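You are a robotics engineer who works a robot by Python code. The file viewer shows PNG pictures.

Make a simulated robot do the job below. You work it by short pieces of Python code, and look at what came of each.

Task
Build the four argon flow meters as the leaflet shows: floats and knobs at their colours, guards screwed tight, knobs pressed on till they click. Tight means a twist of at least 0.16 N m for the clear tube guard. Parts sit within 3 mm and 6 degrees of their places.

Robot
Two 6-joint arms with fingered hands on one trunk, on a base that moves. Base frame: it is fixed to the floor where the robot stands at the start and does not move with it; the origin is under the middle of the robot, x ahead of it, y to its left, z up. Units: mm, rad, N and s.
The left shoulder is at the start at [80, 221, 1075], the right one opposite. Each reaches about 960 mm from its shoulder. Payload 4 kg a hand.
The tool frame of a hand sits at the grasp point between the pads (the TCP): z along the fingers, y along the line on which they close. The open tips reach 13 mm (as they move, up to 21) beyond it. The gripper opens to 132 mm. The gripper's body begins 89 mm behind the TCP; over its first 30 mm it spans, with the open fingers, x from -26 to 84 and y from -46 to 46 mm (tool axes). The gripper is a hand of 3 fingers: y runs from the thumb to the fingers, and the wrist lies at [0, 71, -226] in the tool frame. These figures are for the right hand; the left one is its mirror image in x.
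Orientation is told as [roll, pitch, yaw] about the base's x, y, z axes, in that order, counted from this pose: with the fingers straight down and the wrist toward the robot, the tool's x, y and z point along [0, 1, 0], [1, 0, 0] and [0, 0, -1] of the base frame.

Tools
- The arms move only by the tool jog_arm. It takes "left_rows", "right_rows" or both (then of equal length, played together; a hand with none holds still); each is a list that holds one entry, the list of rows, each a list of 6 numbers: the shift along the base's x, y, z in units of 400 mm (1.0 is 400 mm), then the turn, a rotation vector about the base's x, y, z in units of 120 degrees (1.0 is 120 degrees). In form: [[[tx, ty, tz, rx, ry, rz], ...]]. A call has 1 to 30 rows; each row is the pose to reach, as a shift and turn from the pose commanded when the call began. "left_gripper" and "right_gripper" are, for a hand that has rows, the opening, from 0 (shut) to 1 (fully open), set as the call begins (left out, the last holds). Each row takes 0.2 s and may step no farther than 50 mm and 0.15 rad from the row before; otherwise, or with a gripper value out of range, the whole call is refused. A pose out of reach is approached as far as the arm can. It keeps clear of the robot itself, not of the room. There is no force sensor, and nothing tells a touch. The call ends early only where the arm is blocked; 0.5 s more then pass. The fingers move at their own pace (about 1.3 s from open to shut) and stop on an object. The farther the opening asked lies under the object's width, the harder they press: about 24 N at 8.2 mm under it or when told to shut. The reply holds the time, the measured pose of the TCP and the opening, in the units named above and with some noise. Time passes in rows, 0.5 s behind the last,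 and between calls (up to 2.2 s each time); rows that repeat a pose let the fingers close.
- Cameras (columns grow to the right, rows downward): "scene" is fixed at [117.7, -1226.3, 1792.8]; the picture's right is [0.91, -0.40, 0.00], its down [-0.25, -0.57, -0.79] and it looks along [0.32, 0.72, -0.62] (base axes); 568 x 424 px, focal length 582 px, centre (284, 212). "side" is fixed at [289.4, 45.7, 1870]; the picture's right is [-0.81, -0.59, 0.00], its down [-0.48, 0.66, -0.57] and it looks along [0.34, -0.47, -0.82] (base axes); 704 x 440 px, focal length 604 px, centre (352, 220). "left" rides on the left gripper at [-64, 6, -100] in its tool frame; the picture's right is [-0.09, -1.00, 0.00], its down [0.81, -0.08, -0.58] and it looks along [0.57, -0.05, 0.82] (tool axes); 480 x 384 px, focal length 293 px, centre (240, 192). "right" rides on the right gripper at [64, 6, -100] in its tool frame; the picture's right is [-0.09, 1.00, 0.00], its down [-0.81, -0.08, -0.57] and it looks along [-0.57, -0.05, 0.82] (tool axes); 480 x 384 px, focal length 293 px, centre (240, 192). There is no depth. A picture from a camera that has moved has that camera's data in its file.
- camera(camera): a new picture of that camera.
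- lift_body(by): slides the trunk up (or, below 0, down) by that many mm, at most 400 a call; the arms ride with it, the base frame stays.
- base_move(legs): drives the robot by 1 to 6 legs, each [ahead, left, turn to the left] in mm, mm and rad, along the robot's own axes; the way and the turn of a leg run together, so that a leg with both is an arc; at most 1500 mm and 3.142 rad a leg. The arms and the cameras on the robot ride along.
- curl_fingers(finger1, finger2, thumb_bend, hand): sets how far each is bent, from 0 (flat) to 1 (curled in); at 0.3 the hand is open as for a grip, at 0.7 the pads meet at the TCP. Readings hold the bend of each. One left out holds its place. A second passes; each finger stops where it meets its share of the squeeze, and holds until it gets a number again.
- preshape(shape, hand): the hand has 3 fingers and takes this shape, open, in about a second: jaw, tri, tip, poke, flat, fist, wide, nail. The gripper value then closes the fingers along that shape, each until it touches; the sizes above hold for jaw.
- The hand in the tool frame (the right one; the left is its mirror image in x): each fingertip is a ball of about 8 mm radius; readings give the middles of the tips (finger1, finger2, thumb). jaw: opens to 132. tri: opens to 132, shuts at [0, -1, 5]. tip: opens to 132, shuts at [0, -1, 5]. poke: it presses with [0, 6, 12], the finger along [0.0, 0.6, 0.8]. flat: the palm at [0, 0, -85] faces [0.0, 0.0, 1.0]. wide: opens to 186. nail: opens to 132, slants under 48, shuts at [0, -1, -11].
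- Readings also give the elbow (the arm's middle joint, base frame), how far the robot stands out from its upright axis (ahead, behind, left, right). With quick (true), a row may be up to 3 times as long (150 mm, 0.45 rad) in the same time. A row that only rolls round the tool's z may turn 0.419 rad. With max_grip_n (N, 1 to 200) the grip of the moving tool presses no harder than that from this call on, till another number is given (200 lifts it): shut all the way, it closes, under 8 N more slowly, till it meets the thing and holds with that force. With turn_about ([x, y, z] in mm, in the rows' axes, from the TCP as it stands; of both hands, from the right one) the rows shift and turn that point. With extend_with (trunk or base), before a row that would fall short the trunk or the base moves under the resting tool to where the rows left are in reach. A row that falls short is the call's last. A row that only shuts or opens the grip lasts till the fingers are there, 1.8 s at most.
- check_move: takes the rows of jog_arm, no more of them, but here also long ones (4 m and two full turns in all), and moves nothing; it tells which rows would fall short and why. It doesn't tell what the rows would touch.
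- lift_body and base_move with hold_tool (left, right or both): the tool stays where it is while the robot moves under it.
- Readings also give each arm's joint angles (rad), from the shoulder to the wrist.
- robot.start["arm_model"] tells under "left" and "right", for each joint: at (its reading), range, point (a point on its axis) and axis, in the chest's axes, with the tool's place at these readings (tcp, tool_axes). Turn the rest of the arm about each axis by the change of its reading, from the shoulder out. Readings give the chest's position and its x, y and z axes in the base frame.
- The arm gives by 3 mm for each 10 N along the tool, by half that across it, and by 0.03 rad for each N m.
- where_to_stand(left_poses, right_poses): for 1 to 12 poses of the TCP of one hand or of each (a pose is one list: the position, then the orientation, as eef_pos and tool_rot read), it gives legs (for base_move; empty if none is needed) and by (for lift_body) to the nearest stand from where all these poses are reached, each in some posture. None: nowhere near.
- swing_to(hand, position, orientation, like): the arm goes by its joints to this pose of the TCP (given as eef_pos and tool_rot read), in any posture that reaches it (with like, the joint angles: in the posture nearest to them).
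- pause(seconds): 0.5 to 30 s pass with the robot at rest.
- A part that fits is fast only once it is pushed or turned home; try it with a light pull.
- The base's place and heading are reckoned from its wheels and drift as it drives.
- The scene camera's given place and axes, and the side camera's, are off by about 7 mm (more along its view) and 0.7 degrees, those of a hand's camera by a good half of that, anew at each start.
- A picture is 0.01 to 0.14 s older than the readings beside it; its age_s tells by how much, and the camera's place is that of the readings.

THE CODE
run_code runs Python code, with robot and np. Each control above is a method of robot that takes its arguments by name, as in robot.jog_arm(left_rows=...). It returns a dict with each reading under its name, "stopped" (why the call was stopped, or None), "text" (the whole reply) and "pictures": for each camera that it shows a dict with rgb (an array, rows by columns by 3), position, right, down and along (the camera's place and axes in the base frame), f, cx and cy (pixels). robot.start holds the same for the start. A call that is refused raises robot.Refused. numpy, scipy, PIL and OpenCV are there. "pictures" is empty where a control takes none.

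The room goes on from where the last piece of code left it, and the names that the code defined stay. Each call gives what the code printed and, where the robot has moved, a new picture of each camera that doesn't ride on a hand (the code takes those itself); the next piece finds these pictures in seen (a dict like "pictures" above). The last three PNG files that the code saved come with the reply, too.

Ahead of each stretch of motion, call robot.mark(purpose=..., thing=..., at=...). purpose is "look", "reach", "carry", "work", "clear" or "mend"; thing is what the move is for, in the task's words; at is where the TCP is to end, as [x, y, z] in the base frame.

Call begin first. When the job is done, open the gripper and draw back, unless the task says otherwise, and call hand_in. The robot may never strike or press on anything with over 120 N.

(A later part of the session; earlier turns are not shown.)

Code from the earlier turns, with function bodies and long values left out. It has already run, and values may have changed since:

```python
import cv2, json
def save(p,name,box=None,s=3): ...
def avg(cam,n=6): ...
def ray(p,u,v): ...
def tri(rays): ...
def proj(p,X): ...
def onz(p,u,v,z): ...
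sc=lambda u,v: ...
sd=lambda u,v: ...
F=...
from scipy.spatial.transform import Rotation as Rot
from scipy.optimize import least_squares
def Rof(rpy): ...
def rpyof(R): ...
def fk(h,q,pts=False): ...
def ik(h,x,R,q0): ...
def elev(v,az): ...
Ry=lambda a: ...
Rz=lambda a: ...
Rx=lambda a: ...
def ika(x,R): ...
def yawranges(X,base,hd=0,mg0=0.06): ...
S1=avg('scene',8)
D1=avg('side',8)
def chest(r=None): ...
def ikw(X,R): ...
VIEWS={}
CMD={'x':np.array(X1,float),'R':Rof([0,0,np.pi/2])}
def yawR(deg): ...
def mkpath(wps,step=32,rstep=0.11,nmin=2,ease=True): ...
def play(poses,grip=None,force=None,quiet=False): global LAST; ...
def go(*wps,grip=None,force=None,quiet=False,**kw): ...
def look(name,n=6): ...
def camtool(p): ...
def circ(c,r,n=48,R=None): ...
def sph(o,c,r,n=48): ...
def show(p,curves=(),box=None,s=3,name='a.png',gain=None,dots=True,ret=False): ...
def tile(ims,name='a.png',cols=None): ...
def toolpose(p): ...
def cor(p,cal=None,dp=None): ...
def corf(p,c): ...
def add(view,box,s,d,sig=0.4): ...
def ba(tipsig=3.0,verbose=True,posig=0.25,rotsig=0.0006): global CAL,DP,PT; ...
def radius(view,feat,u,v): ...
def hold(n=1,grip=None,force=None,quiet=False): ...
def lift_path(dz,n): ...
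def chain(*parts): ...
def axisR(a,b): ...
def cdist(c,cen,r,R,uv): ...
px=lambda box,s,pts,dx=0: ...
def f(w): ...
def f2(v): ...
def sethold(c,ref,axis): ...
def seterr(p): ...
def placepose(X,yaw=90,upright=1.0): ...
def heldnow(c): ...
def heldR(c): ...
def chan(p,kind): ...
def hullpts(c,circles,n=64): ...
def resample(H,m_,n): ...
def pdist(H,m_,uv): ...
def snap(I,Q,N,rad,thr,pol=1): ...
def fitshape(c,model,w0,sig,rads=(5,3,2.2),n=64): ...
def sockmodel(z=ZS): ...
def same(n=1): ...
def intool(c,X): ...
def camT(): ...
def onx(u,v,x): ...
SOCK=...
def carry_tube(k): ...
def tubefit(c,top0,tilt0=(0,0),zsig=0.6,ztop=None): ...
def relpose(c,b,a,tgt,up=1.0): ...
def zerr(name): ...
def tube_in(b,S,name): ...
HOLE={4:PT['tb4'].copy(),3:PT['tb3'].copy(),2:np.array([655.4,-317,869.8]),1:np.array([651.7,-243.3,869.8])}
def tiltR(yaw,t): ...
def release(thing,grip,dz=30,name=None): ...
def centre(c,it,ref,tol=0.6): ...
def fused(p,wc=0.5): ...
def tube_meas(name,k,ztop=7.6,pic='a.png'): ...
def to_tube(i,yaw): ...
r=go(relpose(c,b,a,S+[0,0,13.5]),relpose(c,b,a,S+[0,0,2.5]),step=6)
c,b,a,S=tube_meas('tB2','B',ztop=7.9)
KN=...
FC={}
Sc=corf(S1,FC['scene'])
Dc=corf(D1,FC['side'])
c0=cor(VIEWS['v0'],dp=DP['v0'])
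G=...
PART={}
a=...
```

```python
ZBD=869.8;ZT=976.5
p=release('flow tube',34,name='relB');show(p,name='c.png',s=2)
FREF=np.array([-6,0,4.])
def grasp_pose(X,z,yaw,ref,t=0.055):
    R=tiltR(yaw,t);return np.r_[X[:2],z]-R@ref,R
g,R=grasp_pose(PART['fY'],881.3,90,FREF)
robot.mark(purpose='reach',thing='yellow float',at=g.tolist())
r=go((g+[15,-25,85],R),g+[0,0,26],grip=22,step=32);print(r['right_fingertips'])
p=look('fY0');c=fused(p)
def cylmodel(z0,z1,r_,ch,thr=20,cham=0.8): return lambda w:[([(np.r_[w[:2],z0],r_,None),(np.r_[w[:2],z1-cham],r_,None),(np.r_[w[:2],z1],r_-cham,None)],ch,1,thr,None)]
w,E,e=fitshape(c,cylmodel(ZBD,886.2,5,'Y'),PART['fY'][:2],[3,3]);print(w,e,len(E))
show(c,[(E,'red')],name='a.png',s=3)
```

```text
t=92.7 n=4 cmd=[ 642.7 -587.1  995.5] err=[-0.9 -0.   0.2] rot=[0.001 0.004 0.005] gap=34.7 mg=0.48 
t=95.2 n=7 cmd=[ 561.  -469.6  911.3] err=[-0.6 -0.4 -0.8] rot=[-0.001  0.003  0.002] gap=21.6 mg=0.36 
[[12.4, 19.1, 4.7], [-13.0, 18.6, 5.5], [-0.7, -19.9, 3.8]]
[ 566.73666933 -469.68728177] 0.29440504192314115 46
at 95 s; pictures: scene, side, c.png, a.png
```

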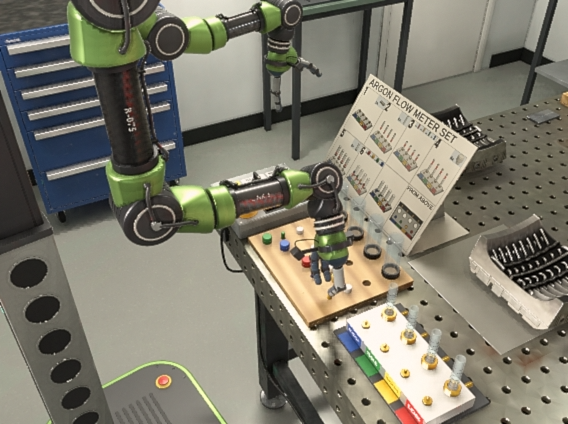

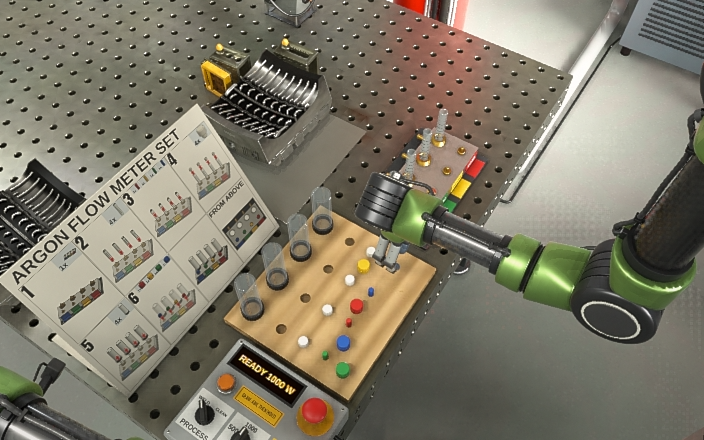

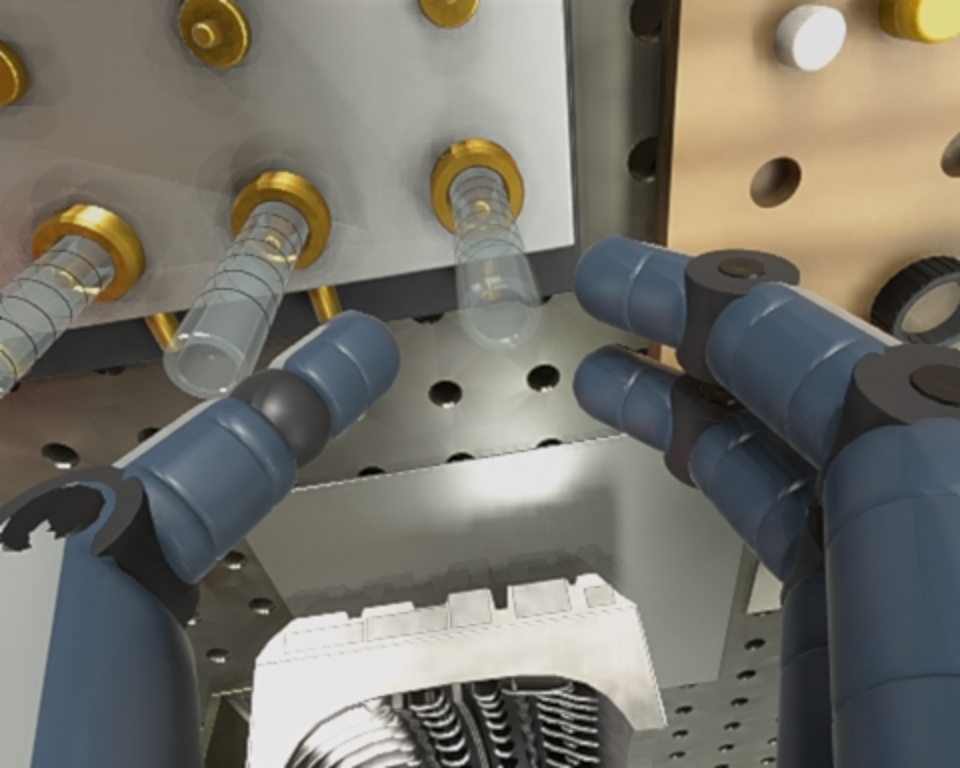

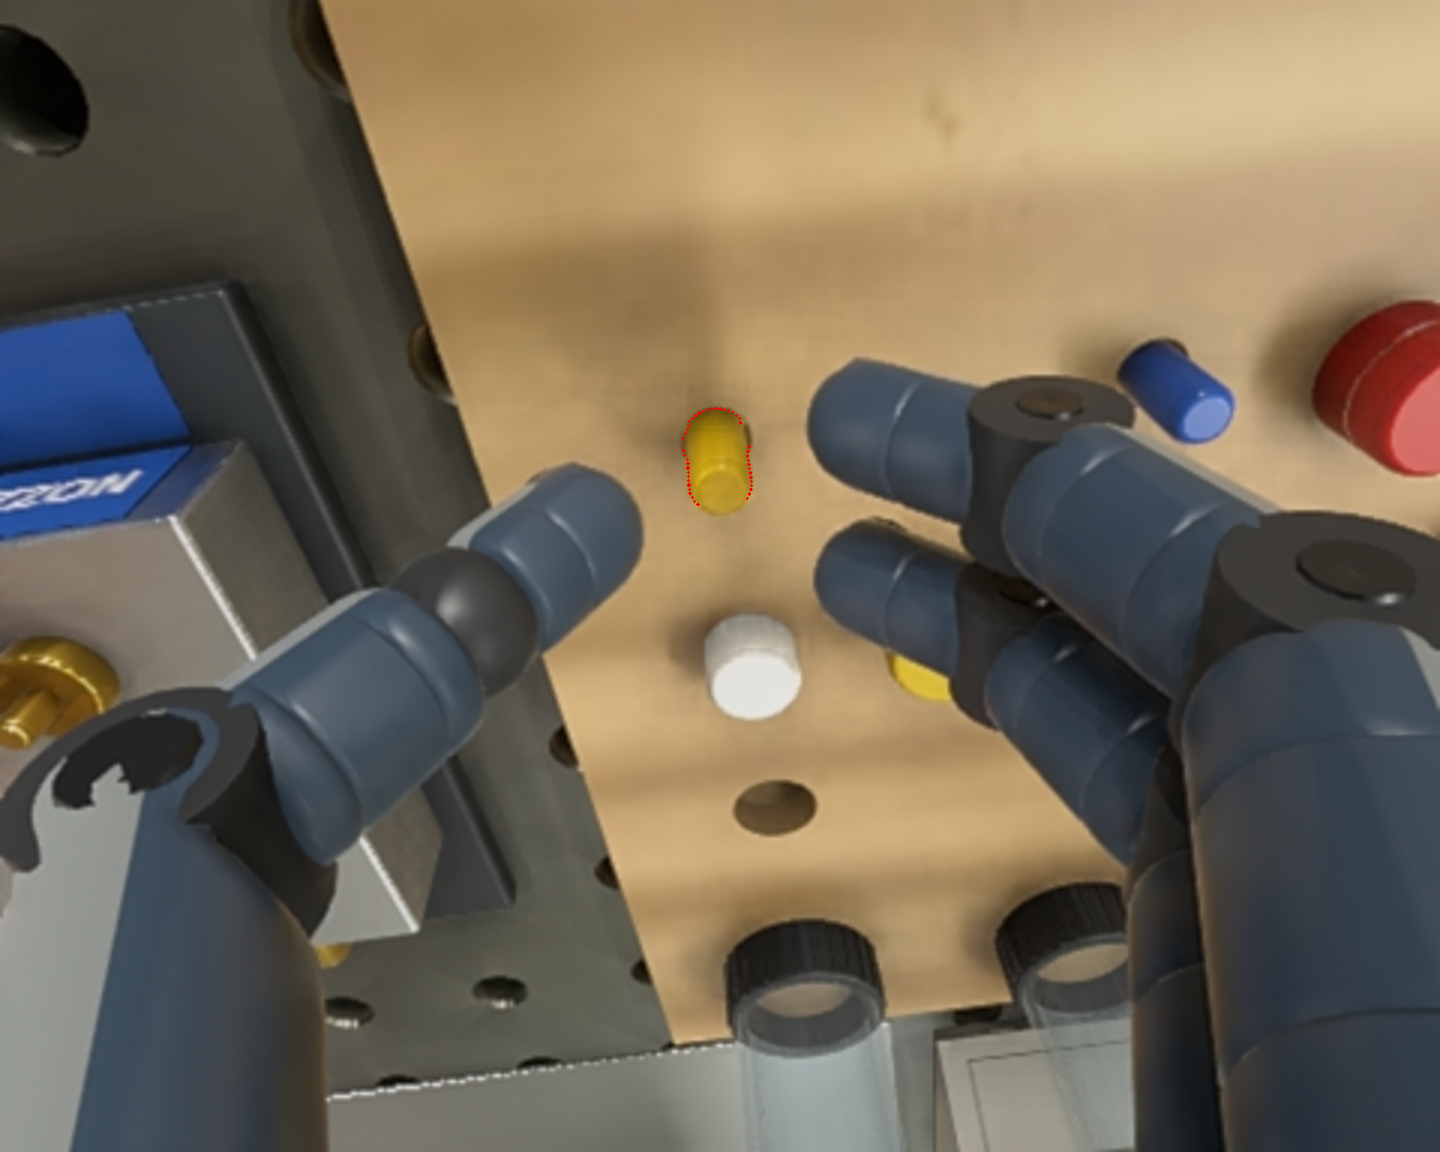

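```python
def down_to(c,X,z,ref,n=3,force=None):
    "straight down so that tool point ref comes to (X,z), judged from view c"
    d=np.r_[X[:2],z]-(c['tx']+c['tR']@np.array(ref));x=CMD['x'].copy()
    t=np.arange(1,n+1)/n;t=0.5*t+0.5*np.sin(t*np.pi/2)
    return play([(x+np.r_[d[:2]*min(1,2*a),d[2]*a],CMD['R']) for a in t],force=force)
r=down_to(c,w,881.3,FREF,force=8)
p=look('fY1');c=fused(p);w,E,e=fitshape(c,cylmodel(ZBD,886.2,5,'Y'),w,[3,3]);it=intool(c,np.r_[w,881.3]);print(w,e,it)
ims=[show(c,[(E,'red')],box=(170,110,330,240),s=4.5,ret=True)]
if np.linalg.norm(it[:2]-FREF[:2])<1.3:
    r=robot.curl_fingers(finger2=0.72,thumb_bend=0.72,hand='right');LAST=r;print(r['right_fingertips'],r['right_bend'],r['right_finger_gap'],r['stopped'])
    p=look('fY2');ims.append(show(p,box=(170,110,330,240),s=4.5,ret=True))
tile(ims,'a.png')
```

```text
t=96.6 n=3 cmd=[ 561.4 -469.7  885.5] err=[ 0.7 -0.4 -1.4] rot=[-0. -0.  0.] gap=21.6 mg=0.48 
[ 567.59932031 -469.65114847] 0.24700802253681886 [-6.04236088 -0.09094008  3.67237026]
[[12.4, 19.1, 4.7], [-11.6, 11.3, 5.1], [0.1, -9.2, 3.5]] [0.63, 0.68, 0.7] 14.9 None
at 98 s; pictures: scene, side, a.png
```

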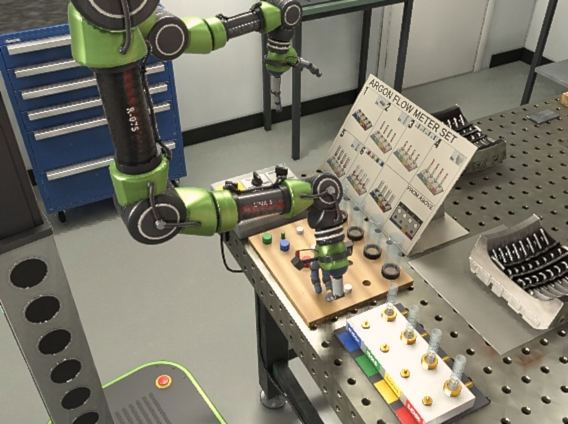

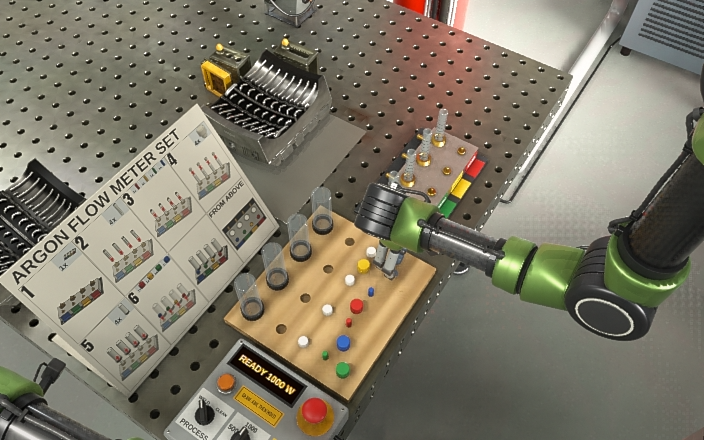

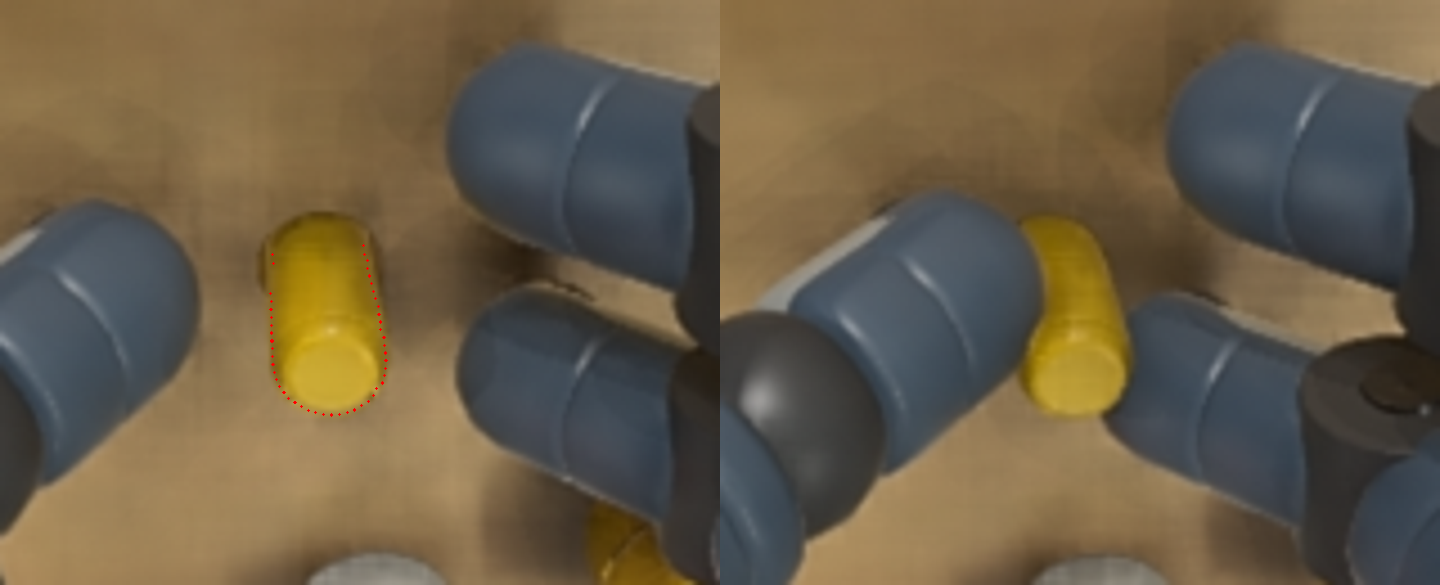

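```python
def carry_small(thing,X,ref,zabove,R,zend,front=35):
    "lift, then arc in from the front to tool point ref over X at height zabove"
    x=CMD['x'].copy();t=np.r_[X[:2],zabove]-R@np.array(ref)
    robot.mark(purpose='carry',thing=thing,at=[float(t[0]),float(t[1]),float(t[2]-zabove+zend)])
    mid=np.array([min(x[0]+25,t[0]-front),max(t[1]+35,min(-545,x[1]-50)),t[2]+4]) if t[1]<-600 else np.array([min(x[0]+25,t[0]-front+8),t[1]+30,t[2]])
    ps=chain(lambda:lift_path(20,3),lambda:mkpath([(x+[2,-8,55],None),(mid,R),(t,R)],step=34))
    return play(ps)
r=carry_small('yellow float',SOCK['Y'],[-6,1.5,26],ZT+12,tiltR(90,0.07),ZT-8);print(r['right_fingertips'])
p=look('fY3');c=fused(p)
show(c,[(circ(np.r_[SOCK['Y'][:2],ZT],9,24),'red')],box=(180,80,310,220),s=9,name='a.png')
S6=avg('scene',6);show(S6,box=(400,290,470,370),s=10,name='b.png')
```

```text
t=101.2 n=14 cmd=[ 646.2 -715.7 1014.3] err=[-0.2 -2.5 -0.5] rot=[0.003 0.003 0.004] gap=13.4 mg=0.32 
[[12.4, 19.1, 4.7], [-12.2, 13.4, 5.6], [-0.3, -7.2, 3.1]]
at 101 s; pictures: scene, side, a.png, b.png
```

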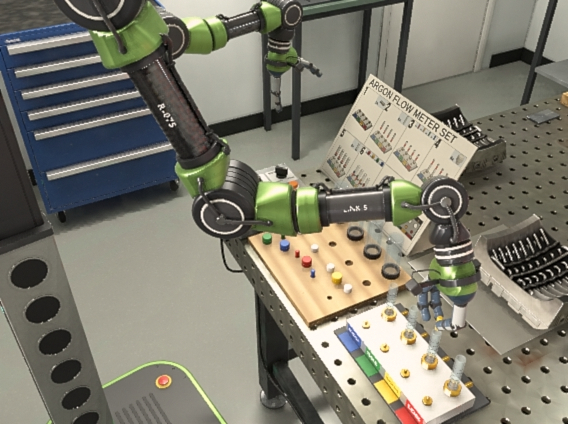

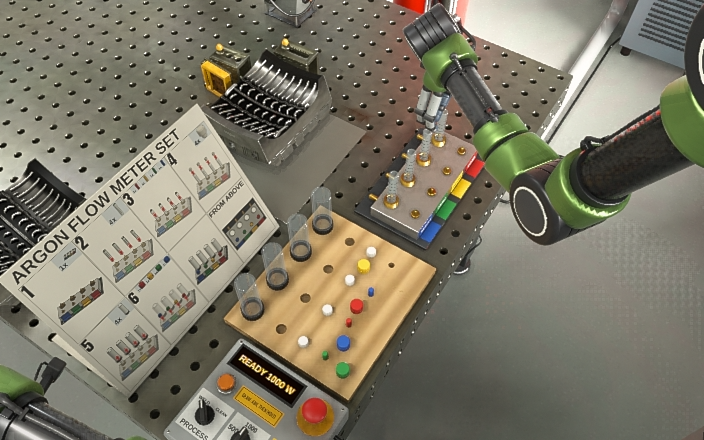

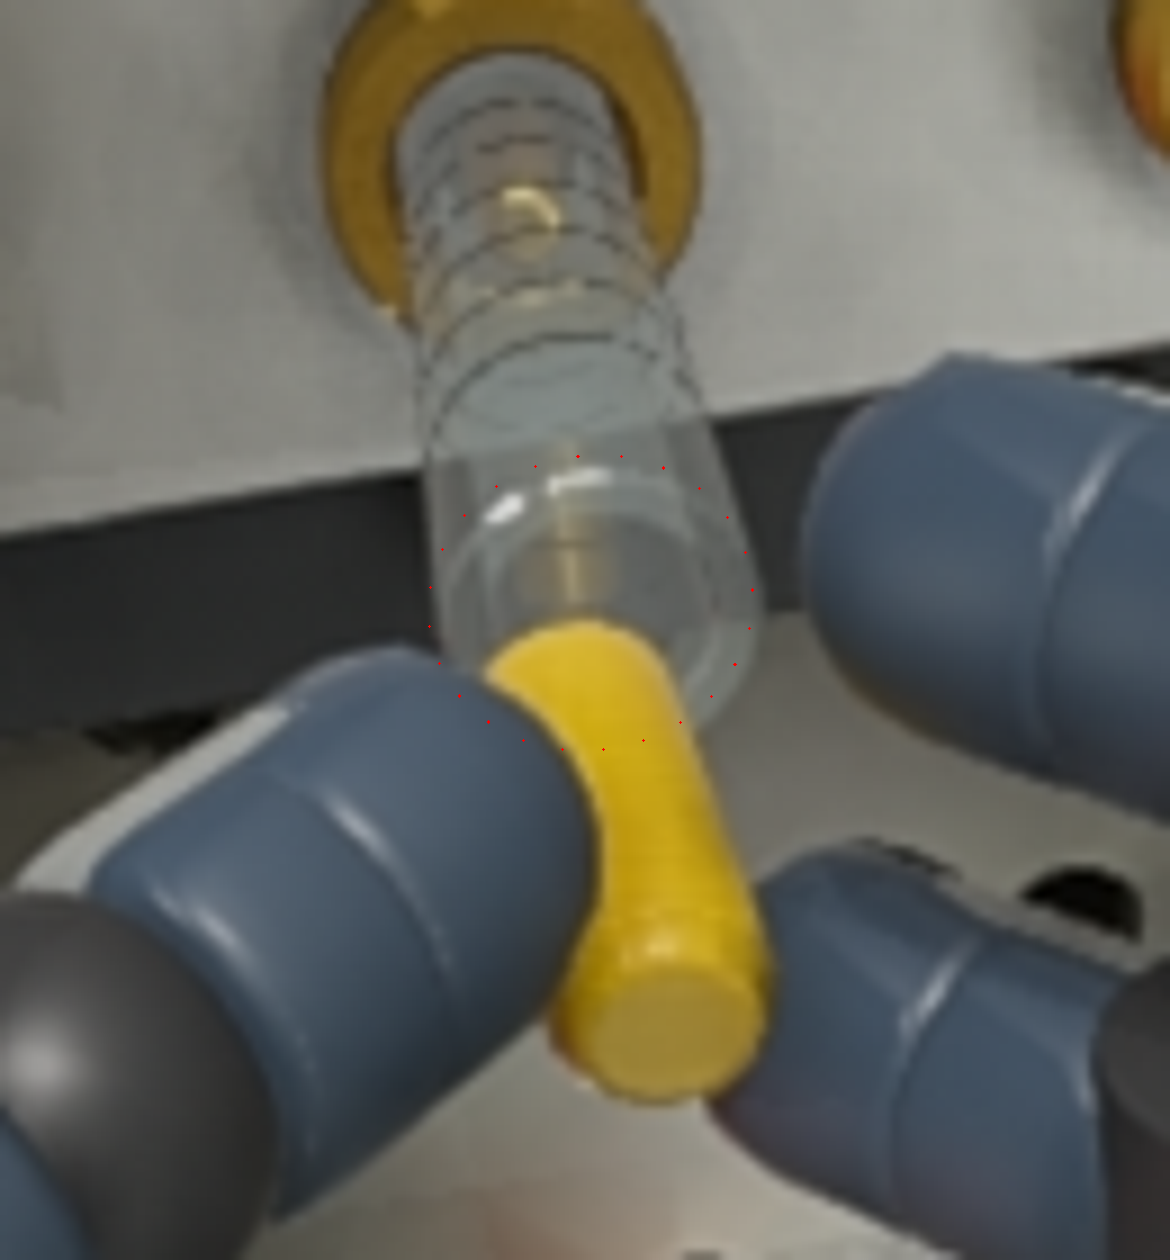

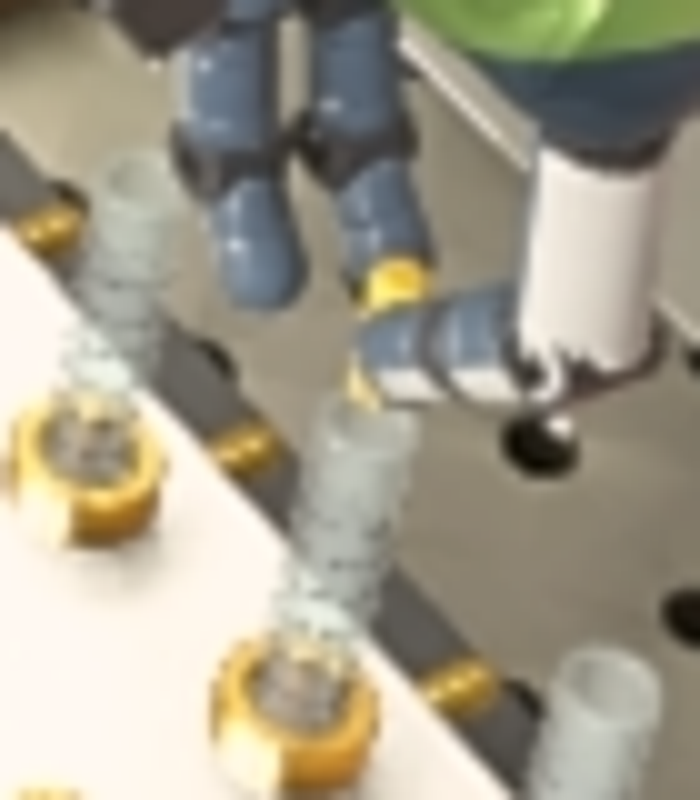

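```python
def fingerfree(c,grow=2.0):
    a=c['rgb'].astype(float);R_,G_,B_=a[...,0],a[...,1],a[...,2]
    m_=((B_-R_)>0.16*B_+3)&((G_-R_)>0.3*(B_-R_))&((B_-R_)<0.56*B_)&(B_>G_)
    m_=cv2.morphologyEx(m_.astype(np.uint8),cv2.MORPH_OPEN,np.ones((5,5),np.uint8))
    return cv2.distanceTransform(1-m_,cv2.DIST_L2,3)>grow
def keepfree(free,out=1.5):
    def k(Q,N):
        U=np.clip((Q+N*out).astype(int),0,[479,383]);V=np.clip(Q.astype(int),0,[479,383]);return free[U[:,1],U[:,0]]&free[V[:,1],V[:,0]]
    return k
def floatmodel(c,ch,zt,L=None):
    kf=keepfree(fingerfree(c))
    def m_(w):
        R=c['tR']@Rot.from_rotvec([w[2]/100,w[3]/100,0]).as_matrix();t=c['tx']+c['tR']@np.r_[w[:2],zt];a=R[:,2];Lx=w[4] if L is None else L
        return [([(t,4,R),(t+a,5,R),(t+a*(Lx-1),5,R),(t+a*Lx,4,R)],ch,1,25,kf)]
    return m_
def floatpose(c,w,zt,L):
    R=c['tR']@Rot.from_rotvec([w[2]/100,w[3]/100,0]).as_matrix();t=c['tx']+c['tR']@np.r_[w[:2],zt];return t,t+R[:,2]*L,-R[:,2]
S6c=corf(S6,FC['scene'])
for L in(22,24,26,28):
    w,E,e=fitshape(c,floatmodel(c,'Y',-1.2,L),[-6,3.7,15,0],[2,2,15,15],rads=(6,4,2.5,2.2));t,b,a=floatpose(c,w,-1.2,L)
    print(L,w.round(2),round(e,3),len(E),'bottom',b.round(1),a.round(3),((proj(S6c,[t,b])-[400,290])*10).round().tolist())
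w,E,e=fitshape(c,floatmodel(c,'Y',-1.2),[-6,3.7,15,0,25],[2,2,15,15,5],rads=(6,4,2.5,2.2));print(w.round(2),e)
top,Rt,sc_=tubefit(c,np.r_[SOCK['Y'][:2],ZT],(0,0),ztop=ZT);print(top.round(2),Rt[:,2].round(3),sc_,((proj(S6c,top)-[400,290])*10).round())
t,b,a=floatpose(c,w,-1.2,w[4])
show(c,[(E,'blue'),(circ(top,9,24),'red'),(circ(top,6.5,24),'red'),(circ(t,4,24,c['tR']),'lime')],box=(205,115,290,215),s=10,name='a.png')
```

```text
22 [-8.24  4.99 24.32 34.94] 0.185 38 bottom [ 646.6 -715.6  995.5] [0.341 0.171 0.924] [[409.0, 267.0], [367.0, 372.0]]
24 [-7.75  4.86 20.98 20.98] 0.202 38 bottom [ 648.6 -715.2  992.6] [0.209 0.138 0.968] [[407.0, 269.0], [373.0, 378.0]]
26 [-7.31  4.72 18.11 10.74] 0.2 38 bottom [ 650.3 -714.9  990.1] [0.109 0.109 0.988] [[405.0, 270.0], [377.0, 382.0]]
28 [-7.01  4.67 16.38  3.61] 0.18 38 bottom [ 651.8 -714.7  987.9] [0.038 0.092 0.995] [[404.0, 271.0], [381.0, 387.0]]
[-6.73  4.6  14.43 -3.16 30.91] 0.16740801172582978
[ 652.91 -711.87  976.83] [-0.008  0.003  1.   ] -1456.9049698629726 [367. 415.]
at 101 s; pictures: a.png
```

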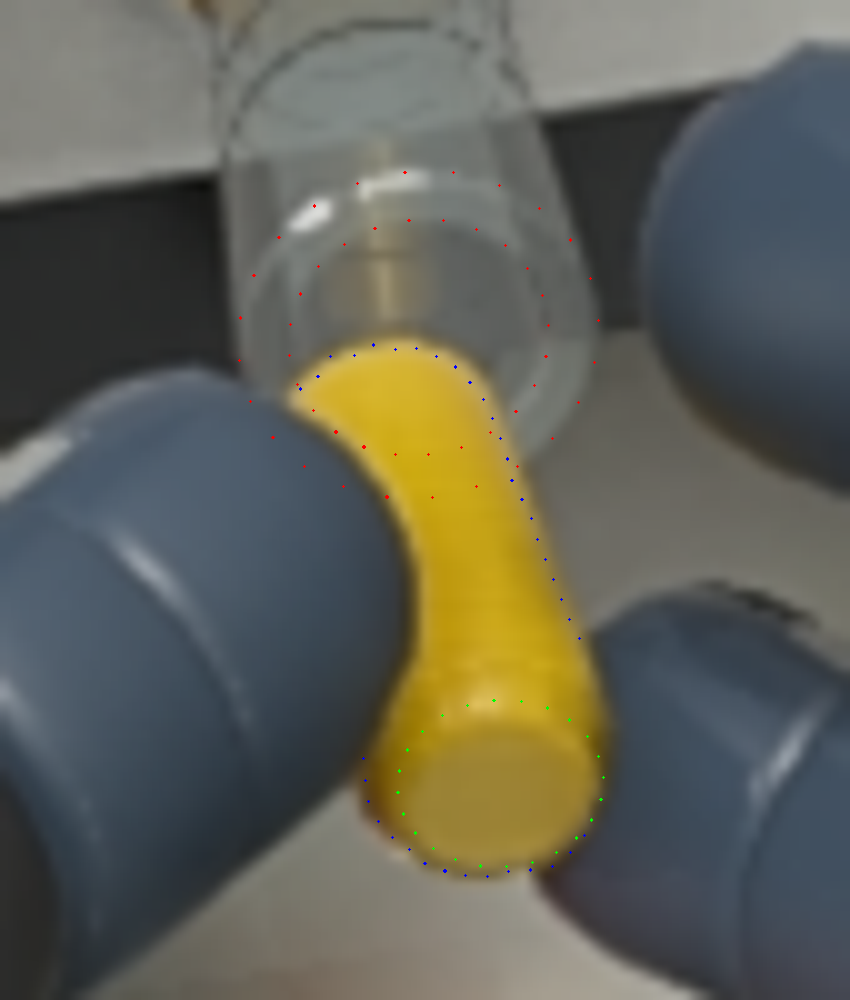

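```python
FL=28.
def float_meas(name,k,w0,zt=-1.2,pic='a.png',c=None):
    if c is None: c=fused(look(name,4))
    w,E,e=fitshape(c,floatmodel(c,k,zt,FL),w0,[2,2,15,15],rads=(6,4,2.5,2.2));t,b,a=floatpose(c,w,zt,FL)
    top,Rt,sc_=tubefit(c,np.r_[SOCK[k][:2],ZT],(0,0),ztop=ZT,zsig=0.2)
    print('float',w.round(1),round(e,2),len(E),'tube',top.round(1),Rt[:,2].round(3),round(sc_),'b-mouth',(b-top).round(2),'axis',a.round(3))
    show(c,[(E,'cyan'),(circ(top,9,24),'red'),(circ(top,6.5,24),'red'),(circ(b,4.5,24),'lime')],box=(200,105,300,215),s=7,name=pic)
    return c,w,b,a,top
c,w,b,a,M=float_meas('fY3','Y',[-7,4.7,16,3],c=c)
r=go(relpose(c,b,a,M+[0,0,1.5]),step=5,rstep=0.04)
c,w,b,a,M=float_meas('fY4','Y',w)
```

```text
float [-7.   4.7 16.4  3.6] 0.16 38 tube [ 653.  -711.9  976.5] [-0.007  0.003  1.   ] -1454 b-mouth [-1.23 -2.82 11.4 ] axis [0.038 0.092 0.995]
t=102.2 n=3 cmd=[ 646.4 -715.3 1003.9] err=[ 1.7 -0.1  0.4] rot=[-0.004  0.004  0.003] gap=13.3 mg=0.59 
float [-6.9  4.6 15.8  3.3] 0.17 36 tube [ 653.4 -712.2  976.5] [-0.007  0.001  1.   ] -1467 b-mouth [0.38 1.16 1.97] axis [-0.003 -0.     1.   ]
at 102 s; pictures: scene, side, a.png
```

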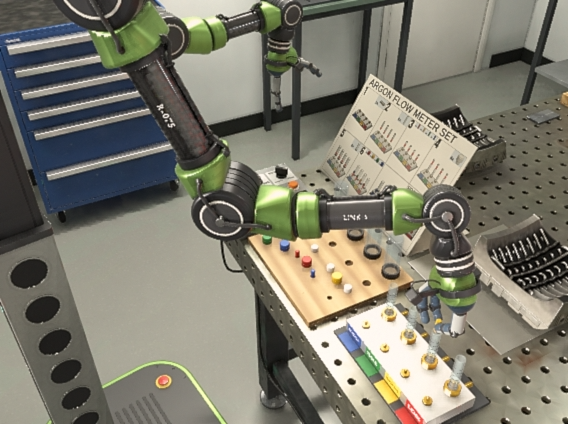

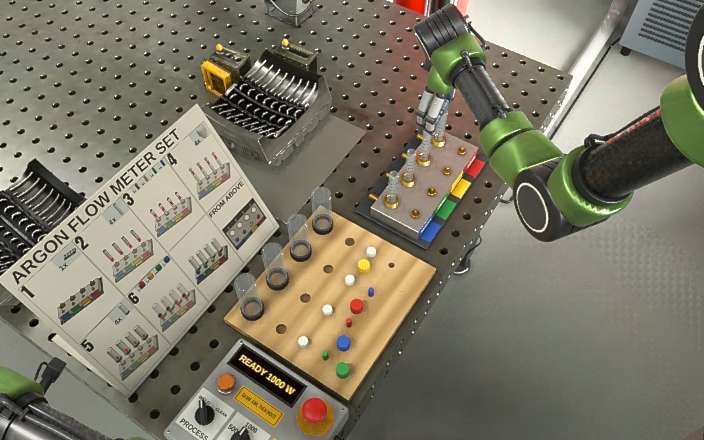

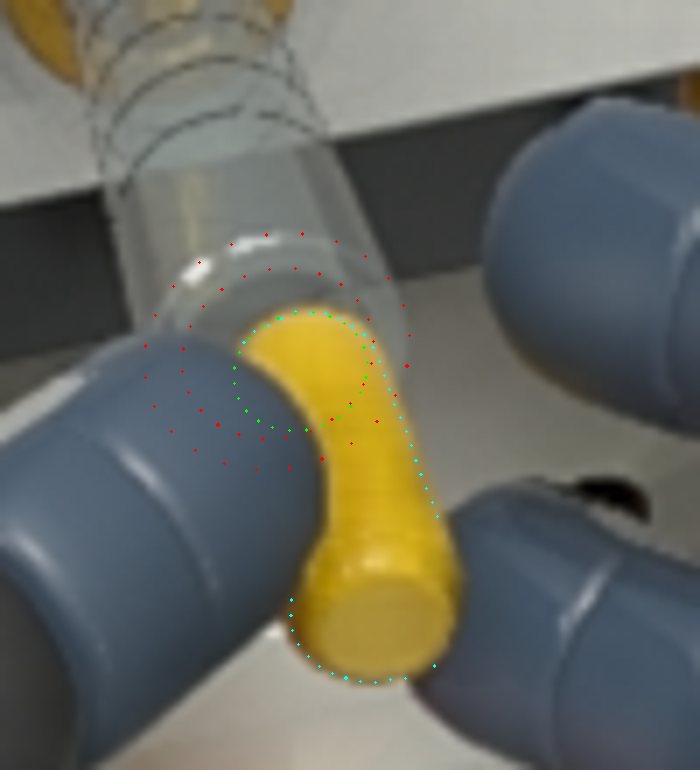

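```python
def dip(b,M,depth,n=4):
    h_=b[2]-M[2];x=CMD['x'].copy();d=np.r_[(M-b)[:2],0];R=CMD['R']
    zs=[-0.35*h_]+list(-h_-np.linspace(0.5,depth,n-1)) if h_<5 else [-0.45*h_,-0.85*h_]+list(-h_-np.linspace(1.5,depth,n-1))
    return play([(x+d+[0,0,dz],R) for dz in zs])
r=dip(b,M,9);print(r['right_fingertips'])
c,w,b,a,M=float_meas('fY5','Y',w)
```

```text
t=103.5 n=4 cmd=[ 646.  -716.5  992.9] err=[ 0.1 -0.   1.1] rot=[-0.004  0.004  0.003] gap=13.3 mg=0.61 
[[12.4, 19.1, 4.7], [-12.2, 13.4, 5.6], [-0.3, -7.2, 3.1]]
float [-7.1  4.7 17.7  6.4] 0.08 28 tube [ 652.8 -712.7  976.5] [-0.01   0.004  1.   ] -1610 b-mouth [-0.61  0.17 -9.1 ] axis [0.027 0.019 0.999]
at 103 s; pictures: scene, side, a.png
```

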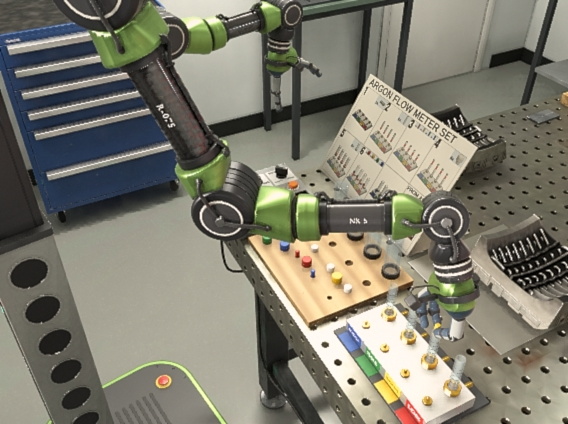

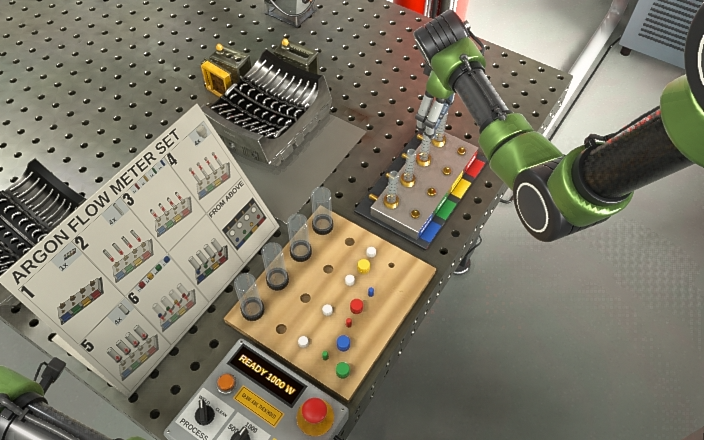

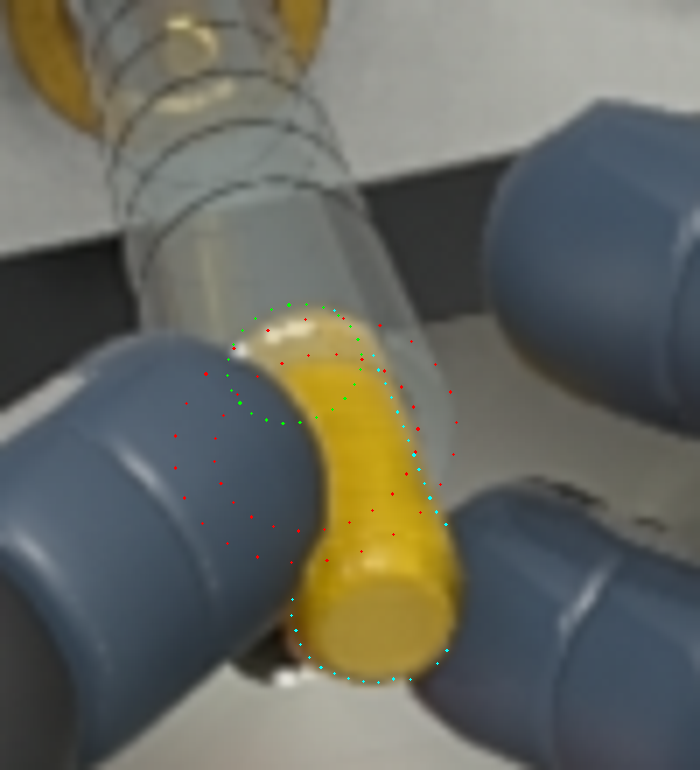

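```python
def handpts(x,R,gap):
    t=gap/2+8.3;out=[]
    for fx,sg,z in((12,1,5),(-12,1,5),(0,-1,3.3)):
        ch=np.array([[fx,sg*t,z,8.5],[fx,sg*(t+13-0.1*gap),-13,10],[fx,sg*(t+31-0.15*gap),-43,13],[fx,sg*40,-90,14]])
        for a,b_ in zip(ch[:-1],ch[1:]):
            for s_ in np.linspace(0,1,7): out.append(a+(b_-a)*s_)
    out=np.array(out);return x+out[:,:3]@R.T,out[:,3]
OBST={k:(PART[k][:2],{'f':5,'k':12,'c':9}[k[0]],PART[k][2]) for k in G}
for i in(1,2,3,4): OBST['g%d'%i]=(PART['g%d'%i][:2],20,978)
for k in SOCK: OBST['t'+k]=(SOCK[k][:2],9,ZT)
del OBST['fY']
def clearance(x,R,gap,skip=()):
    Pn,rr=handpts(np.array(x),R,gap);best=(99,None)
    for k,(xy,r_,zt) in OBST.items():
        if k in skip: continue
        d=np.hypot(np.clip(np.linalg.norm(Pn[:,:2]-xy,axis=1)-r_,0,None),np.clip(Pn[:,2]-zt,0,None))-rr
        if d.min()<best[0]: best=(round(float(d.min()),1),k)
    return best
FREF=np.array([-6.3,1.8,4.])
for k in('fB','fR','fG'):
    print(k,[(y,clearance(*grasp_pose(PART[k],881.3,y,FREF,0.1),20,[k])[0],round(float(ikw(*grasp_pose(PART[k],881.3,y,FREF,0.1))[1]),2)) for y in range(80,190,10)])
p=release('yellow float',20,dz=18,name='relfY');show(p,name='a.png',s=2.5)
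```

```text
fB [(80, 1.1, 0.33), (90, -0.6, 0.42), (100, -1.2, 0.51), (110, -0.6, 0.61), (120, 1.0, 0.71), (130, 3.4, 0.82), (140, 3.3, 0.92), (150, 2.2, 0.75), (160, 3.2, 0.53), (170, 6.0, 0.28), (180, 4.6, 0.02)]
fR [(80, -5.6, 0.24), (90, -5.7, 0.31), (100, -8.5, 0.4), (110, -9.0, 0.49), (120, -9.0, 0.59), (130, -9.0, 0.7), (140, -6.6, 0.8), (150, -2.2, 0.9), (160, 2.0, 0.78), (170, 5.6, 0.57), (180, 4.6, 0.33)]
fG [(80, -8.7, 0.18), (90, -8.7, 0.24), (100, -7.6, 0.32), (110, -3.8, 0.41), (120, -5.2, 0.5), (130, -6.5, 0.59), (140, -5.8, 0.69), (150, -3.2, 0.8), (160, 0.0, 0.89), (170, 1.3, 0.79), (180, -1.9, 0.58)]
t=105.6 n=4 cmd=[ 646.  -716.5 1010.9] err=[ 0.4  0.4 -0.3] rot=[-0.004  0.004  0.003] gap=21.0 mg=0.59
at 106 s; pictures: scene, side, a.png
```

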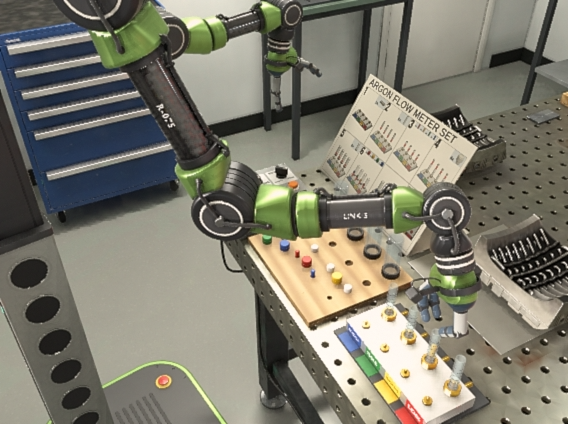

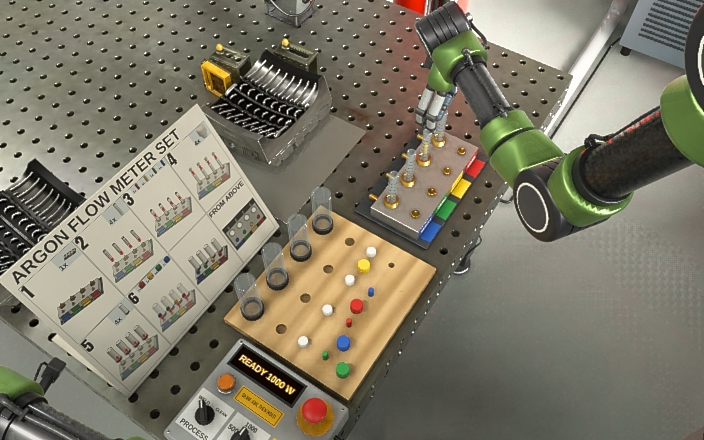

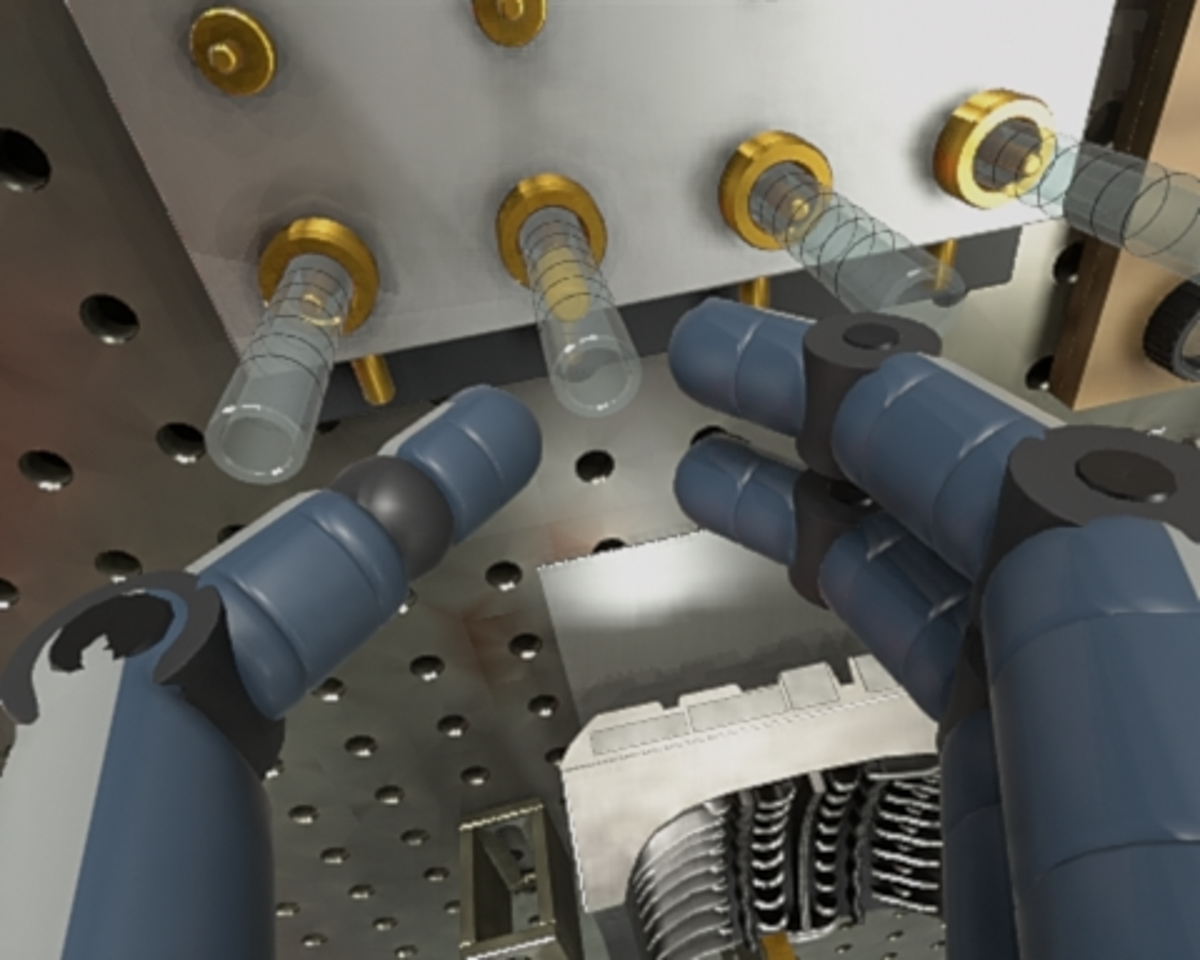

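```python
NAME=dict(R='red',G='green',B='blue',Y='yellow')
def leave_to(thing,g,R,gap,above=24,force=None):
    x=CMD['x'].copy();robot.mark(purpose='reach',thing=thing,at=g.tolist())
    Rm_=Rot.from_rotvec(0.35*Rot.from_matrix(R@CMD['R'].T).as_rotvec()).as_matrix()@CMD['R']
    mid=np.array([min(x[0]-25,0.4*x[0]+0.6*g[0]+5),max(x[1]+45,min(-560,g[1]-70)),x[2]-4])
    wps=[(mid,Rm_),(g+[3,-22,above+42],R),(g+[0,0,above],R)]
    ps=mkpath(wps,step=34,rstep=0.105);cl=min(clearance(a,b_,gap) for a,b_ in ps[1:-1]);print('path clearance',cl);assert cl[0]>5
    return play(ps,grip=gap,force=force)
def pick_float(k,yaw,gap):
    g,R=grasp_pose(PART['f'+k],881.3,yaw,FREF,0.1)
    r=leave_to(NAME[k]+' float',g,R,gap)
    c=fused(look('f%s0'%k,4));kf=keepfree(fingerfree(c))
    md=lambda w:[m_[:4]+(kf,) for m_ in cylmodel(ZBD+0.5,886.2,5,k,25)(w)]
    w,E,e=fitshape(c,md,PART['f'+k][:2],[3,3],rads=(7,4,2.5));print('float at',w.round(1),round(e,2),len(E),'shift',(w-PART['f'+k][:2]).round(1))
    show(c,[(E,'white')],name='a.png',s=2.5)
    return c,w
c,w=pick_float('B',135,18)
```

```text
path clearance (22.8, 'tY')
t=109.0 n=14 cmd=[ 560.5 -401.2  909.1] err=[-0.9  1.5 -1.1] rot=[-0.    -0.001 -0.001] gap=17.7 mg=0.53 
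float at [ 563.5 -395.5] 0.74 61 shift [ 0.  -0.3]
at 109 s; pictures: scene, side, a.png
```

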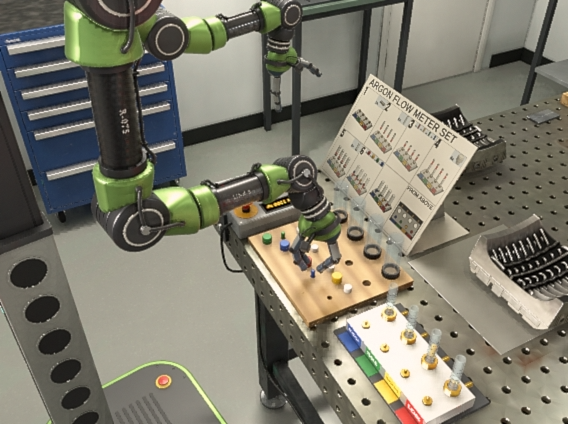

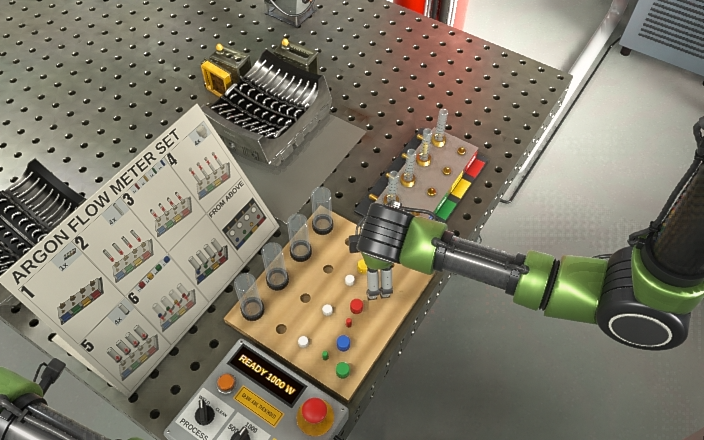

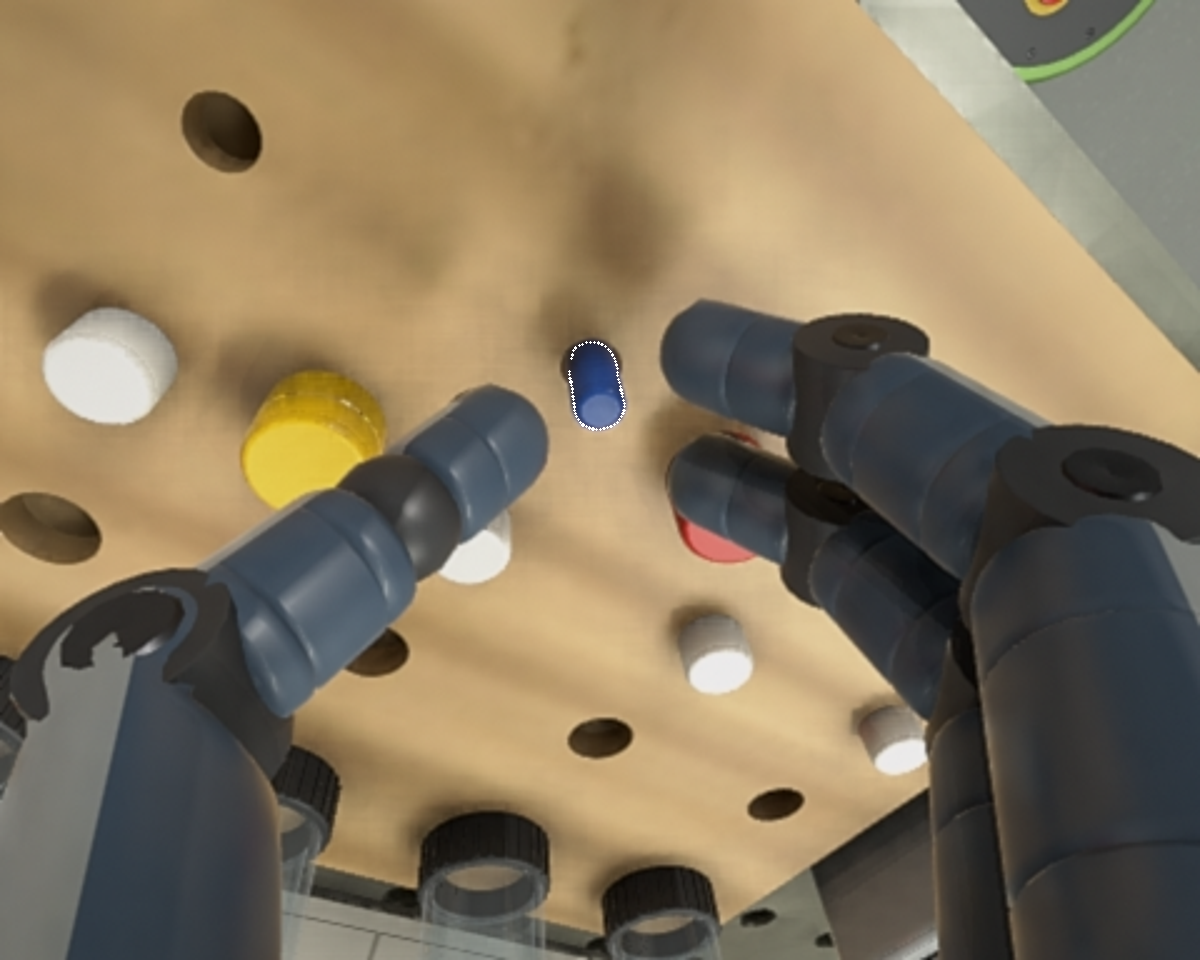

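```python
def pinch_float(c,w,k):
    global LAST
    r=down_to(c,w,881.3,FREF,force=8)
    c=fused(look('f%s1'%k,4));kf=keepfree(fingerfree(c))
    md=lambda w:[m_[:4]+(kf,) for m_ in cylmodel(ZBD+0.5,886.2,5,k,25)(w)]
    w,E,e=fitshape(c,md,w,[3,3]);it=intool(c,np.r_[w,881.3]);print('in tool',it.round(2),round(e,2))
    assert np.linalg.norm(it[:2]-FREF[:2])<3.5
    centre(c,it,FREF[:2],1.5)
    r=robot.curl_fingers(finger2=0.72,thumb_bend=0.72,hand='right');LAST=r;print(r['right_fingertips'],r['right_bend'],r['stopped'])
    p=look('f%s2'%k,2);tile([show(c,[(E,'white')],box=(170,110,330,240),s=3.5,ret=True),show(p,box=(170,110,330,240),s=3.5,ret=True)],'b.png')
    ft=np.array(r['right_fingertips']);assert 18<ft[1,1]-ft[2,1]<24
    del OBST['f'+k]
pinch_float(c,w,'B')
r=carry_small('blue float',SOCK['B'],[-6.3,0.3,27],ZT+9,tiltR(95,0.15),ZT-9);print(r['right_fingertips'])
c,w,b,a,M=float_meas('fB3','B',[-7,4.5,15,3])
```

```text
t=110.1 n=3 cmd=[ 561.2 -402.3  885.6] err=[-1.   1.3  1.3] rot=[ 0.001  0.    -0.001] gap=17.7 mg=0.83 
in tool [-6.84  2.23  5.02] 0.14
[[12.0, 17.4, 4.5], [-11.4, 12.3, 7.5], [-0.3, -6.8, 3.9]] [0.65, 0.67, 0.71] None
t=115.3 n=17 cmd=[ 639.6 -585.7 1012.2] err=[ 1.2 -0.9  0.4] rot=[0.004 0.006 0.003] gap=11.0 mg=0.39 
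[[12.0, 17.4, 4.5], [-11.5, 13.1, 5.7], [0.4, -5.2, 2.6]]
float [-6.3  4.8 19.   3.5] 0.15 32 tube [ 644.8 -580.7  976.5] [-0.011  0.     1.   ] -1633 b-mouth [ 0.39 -1.63  9.91] axis [0.035 0.04  0.999]
at 115 s; pictures: scene, side, b.png, a.png
```

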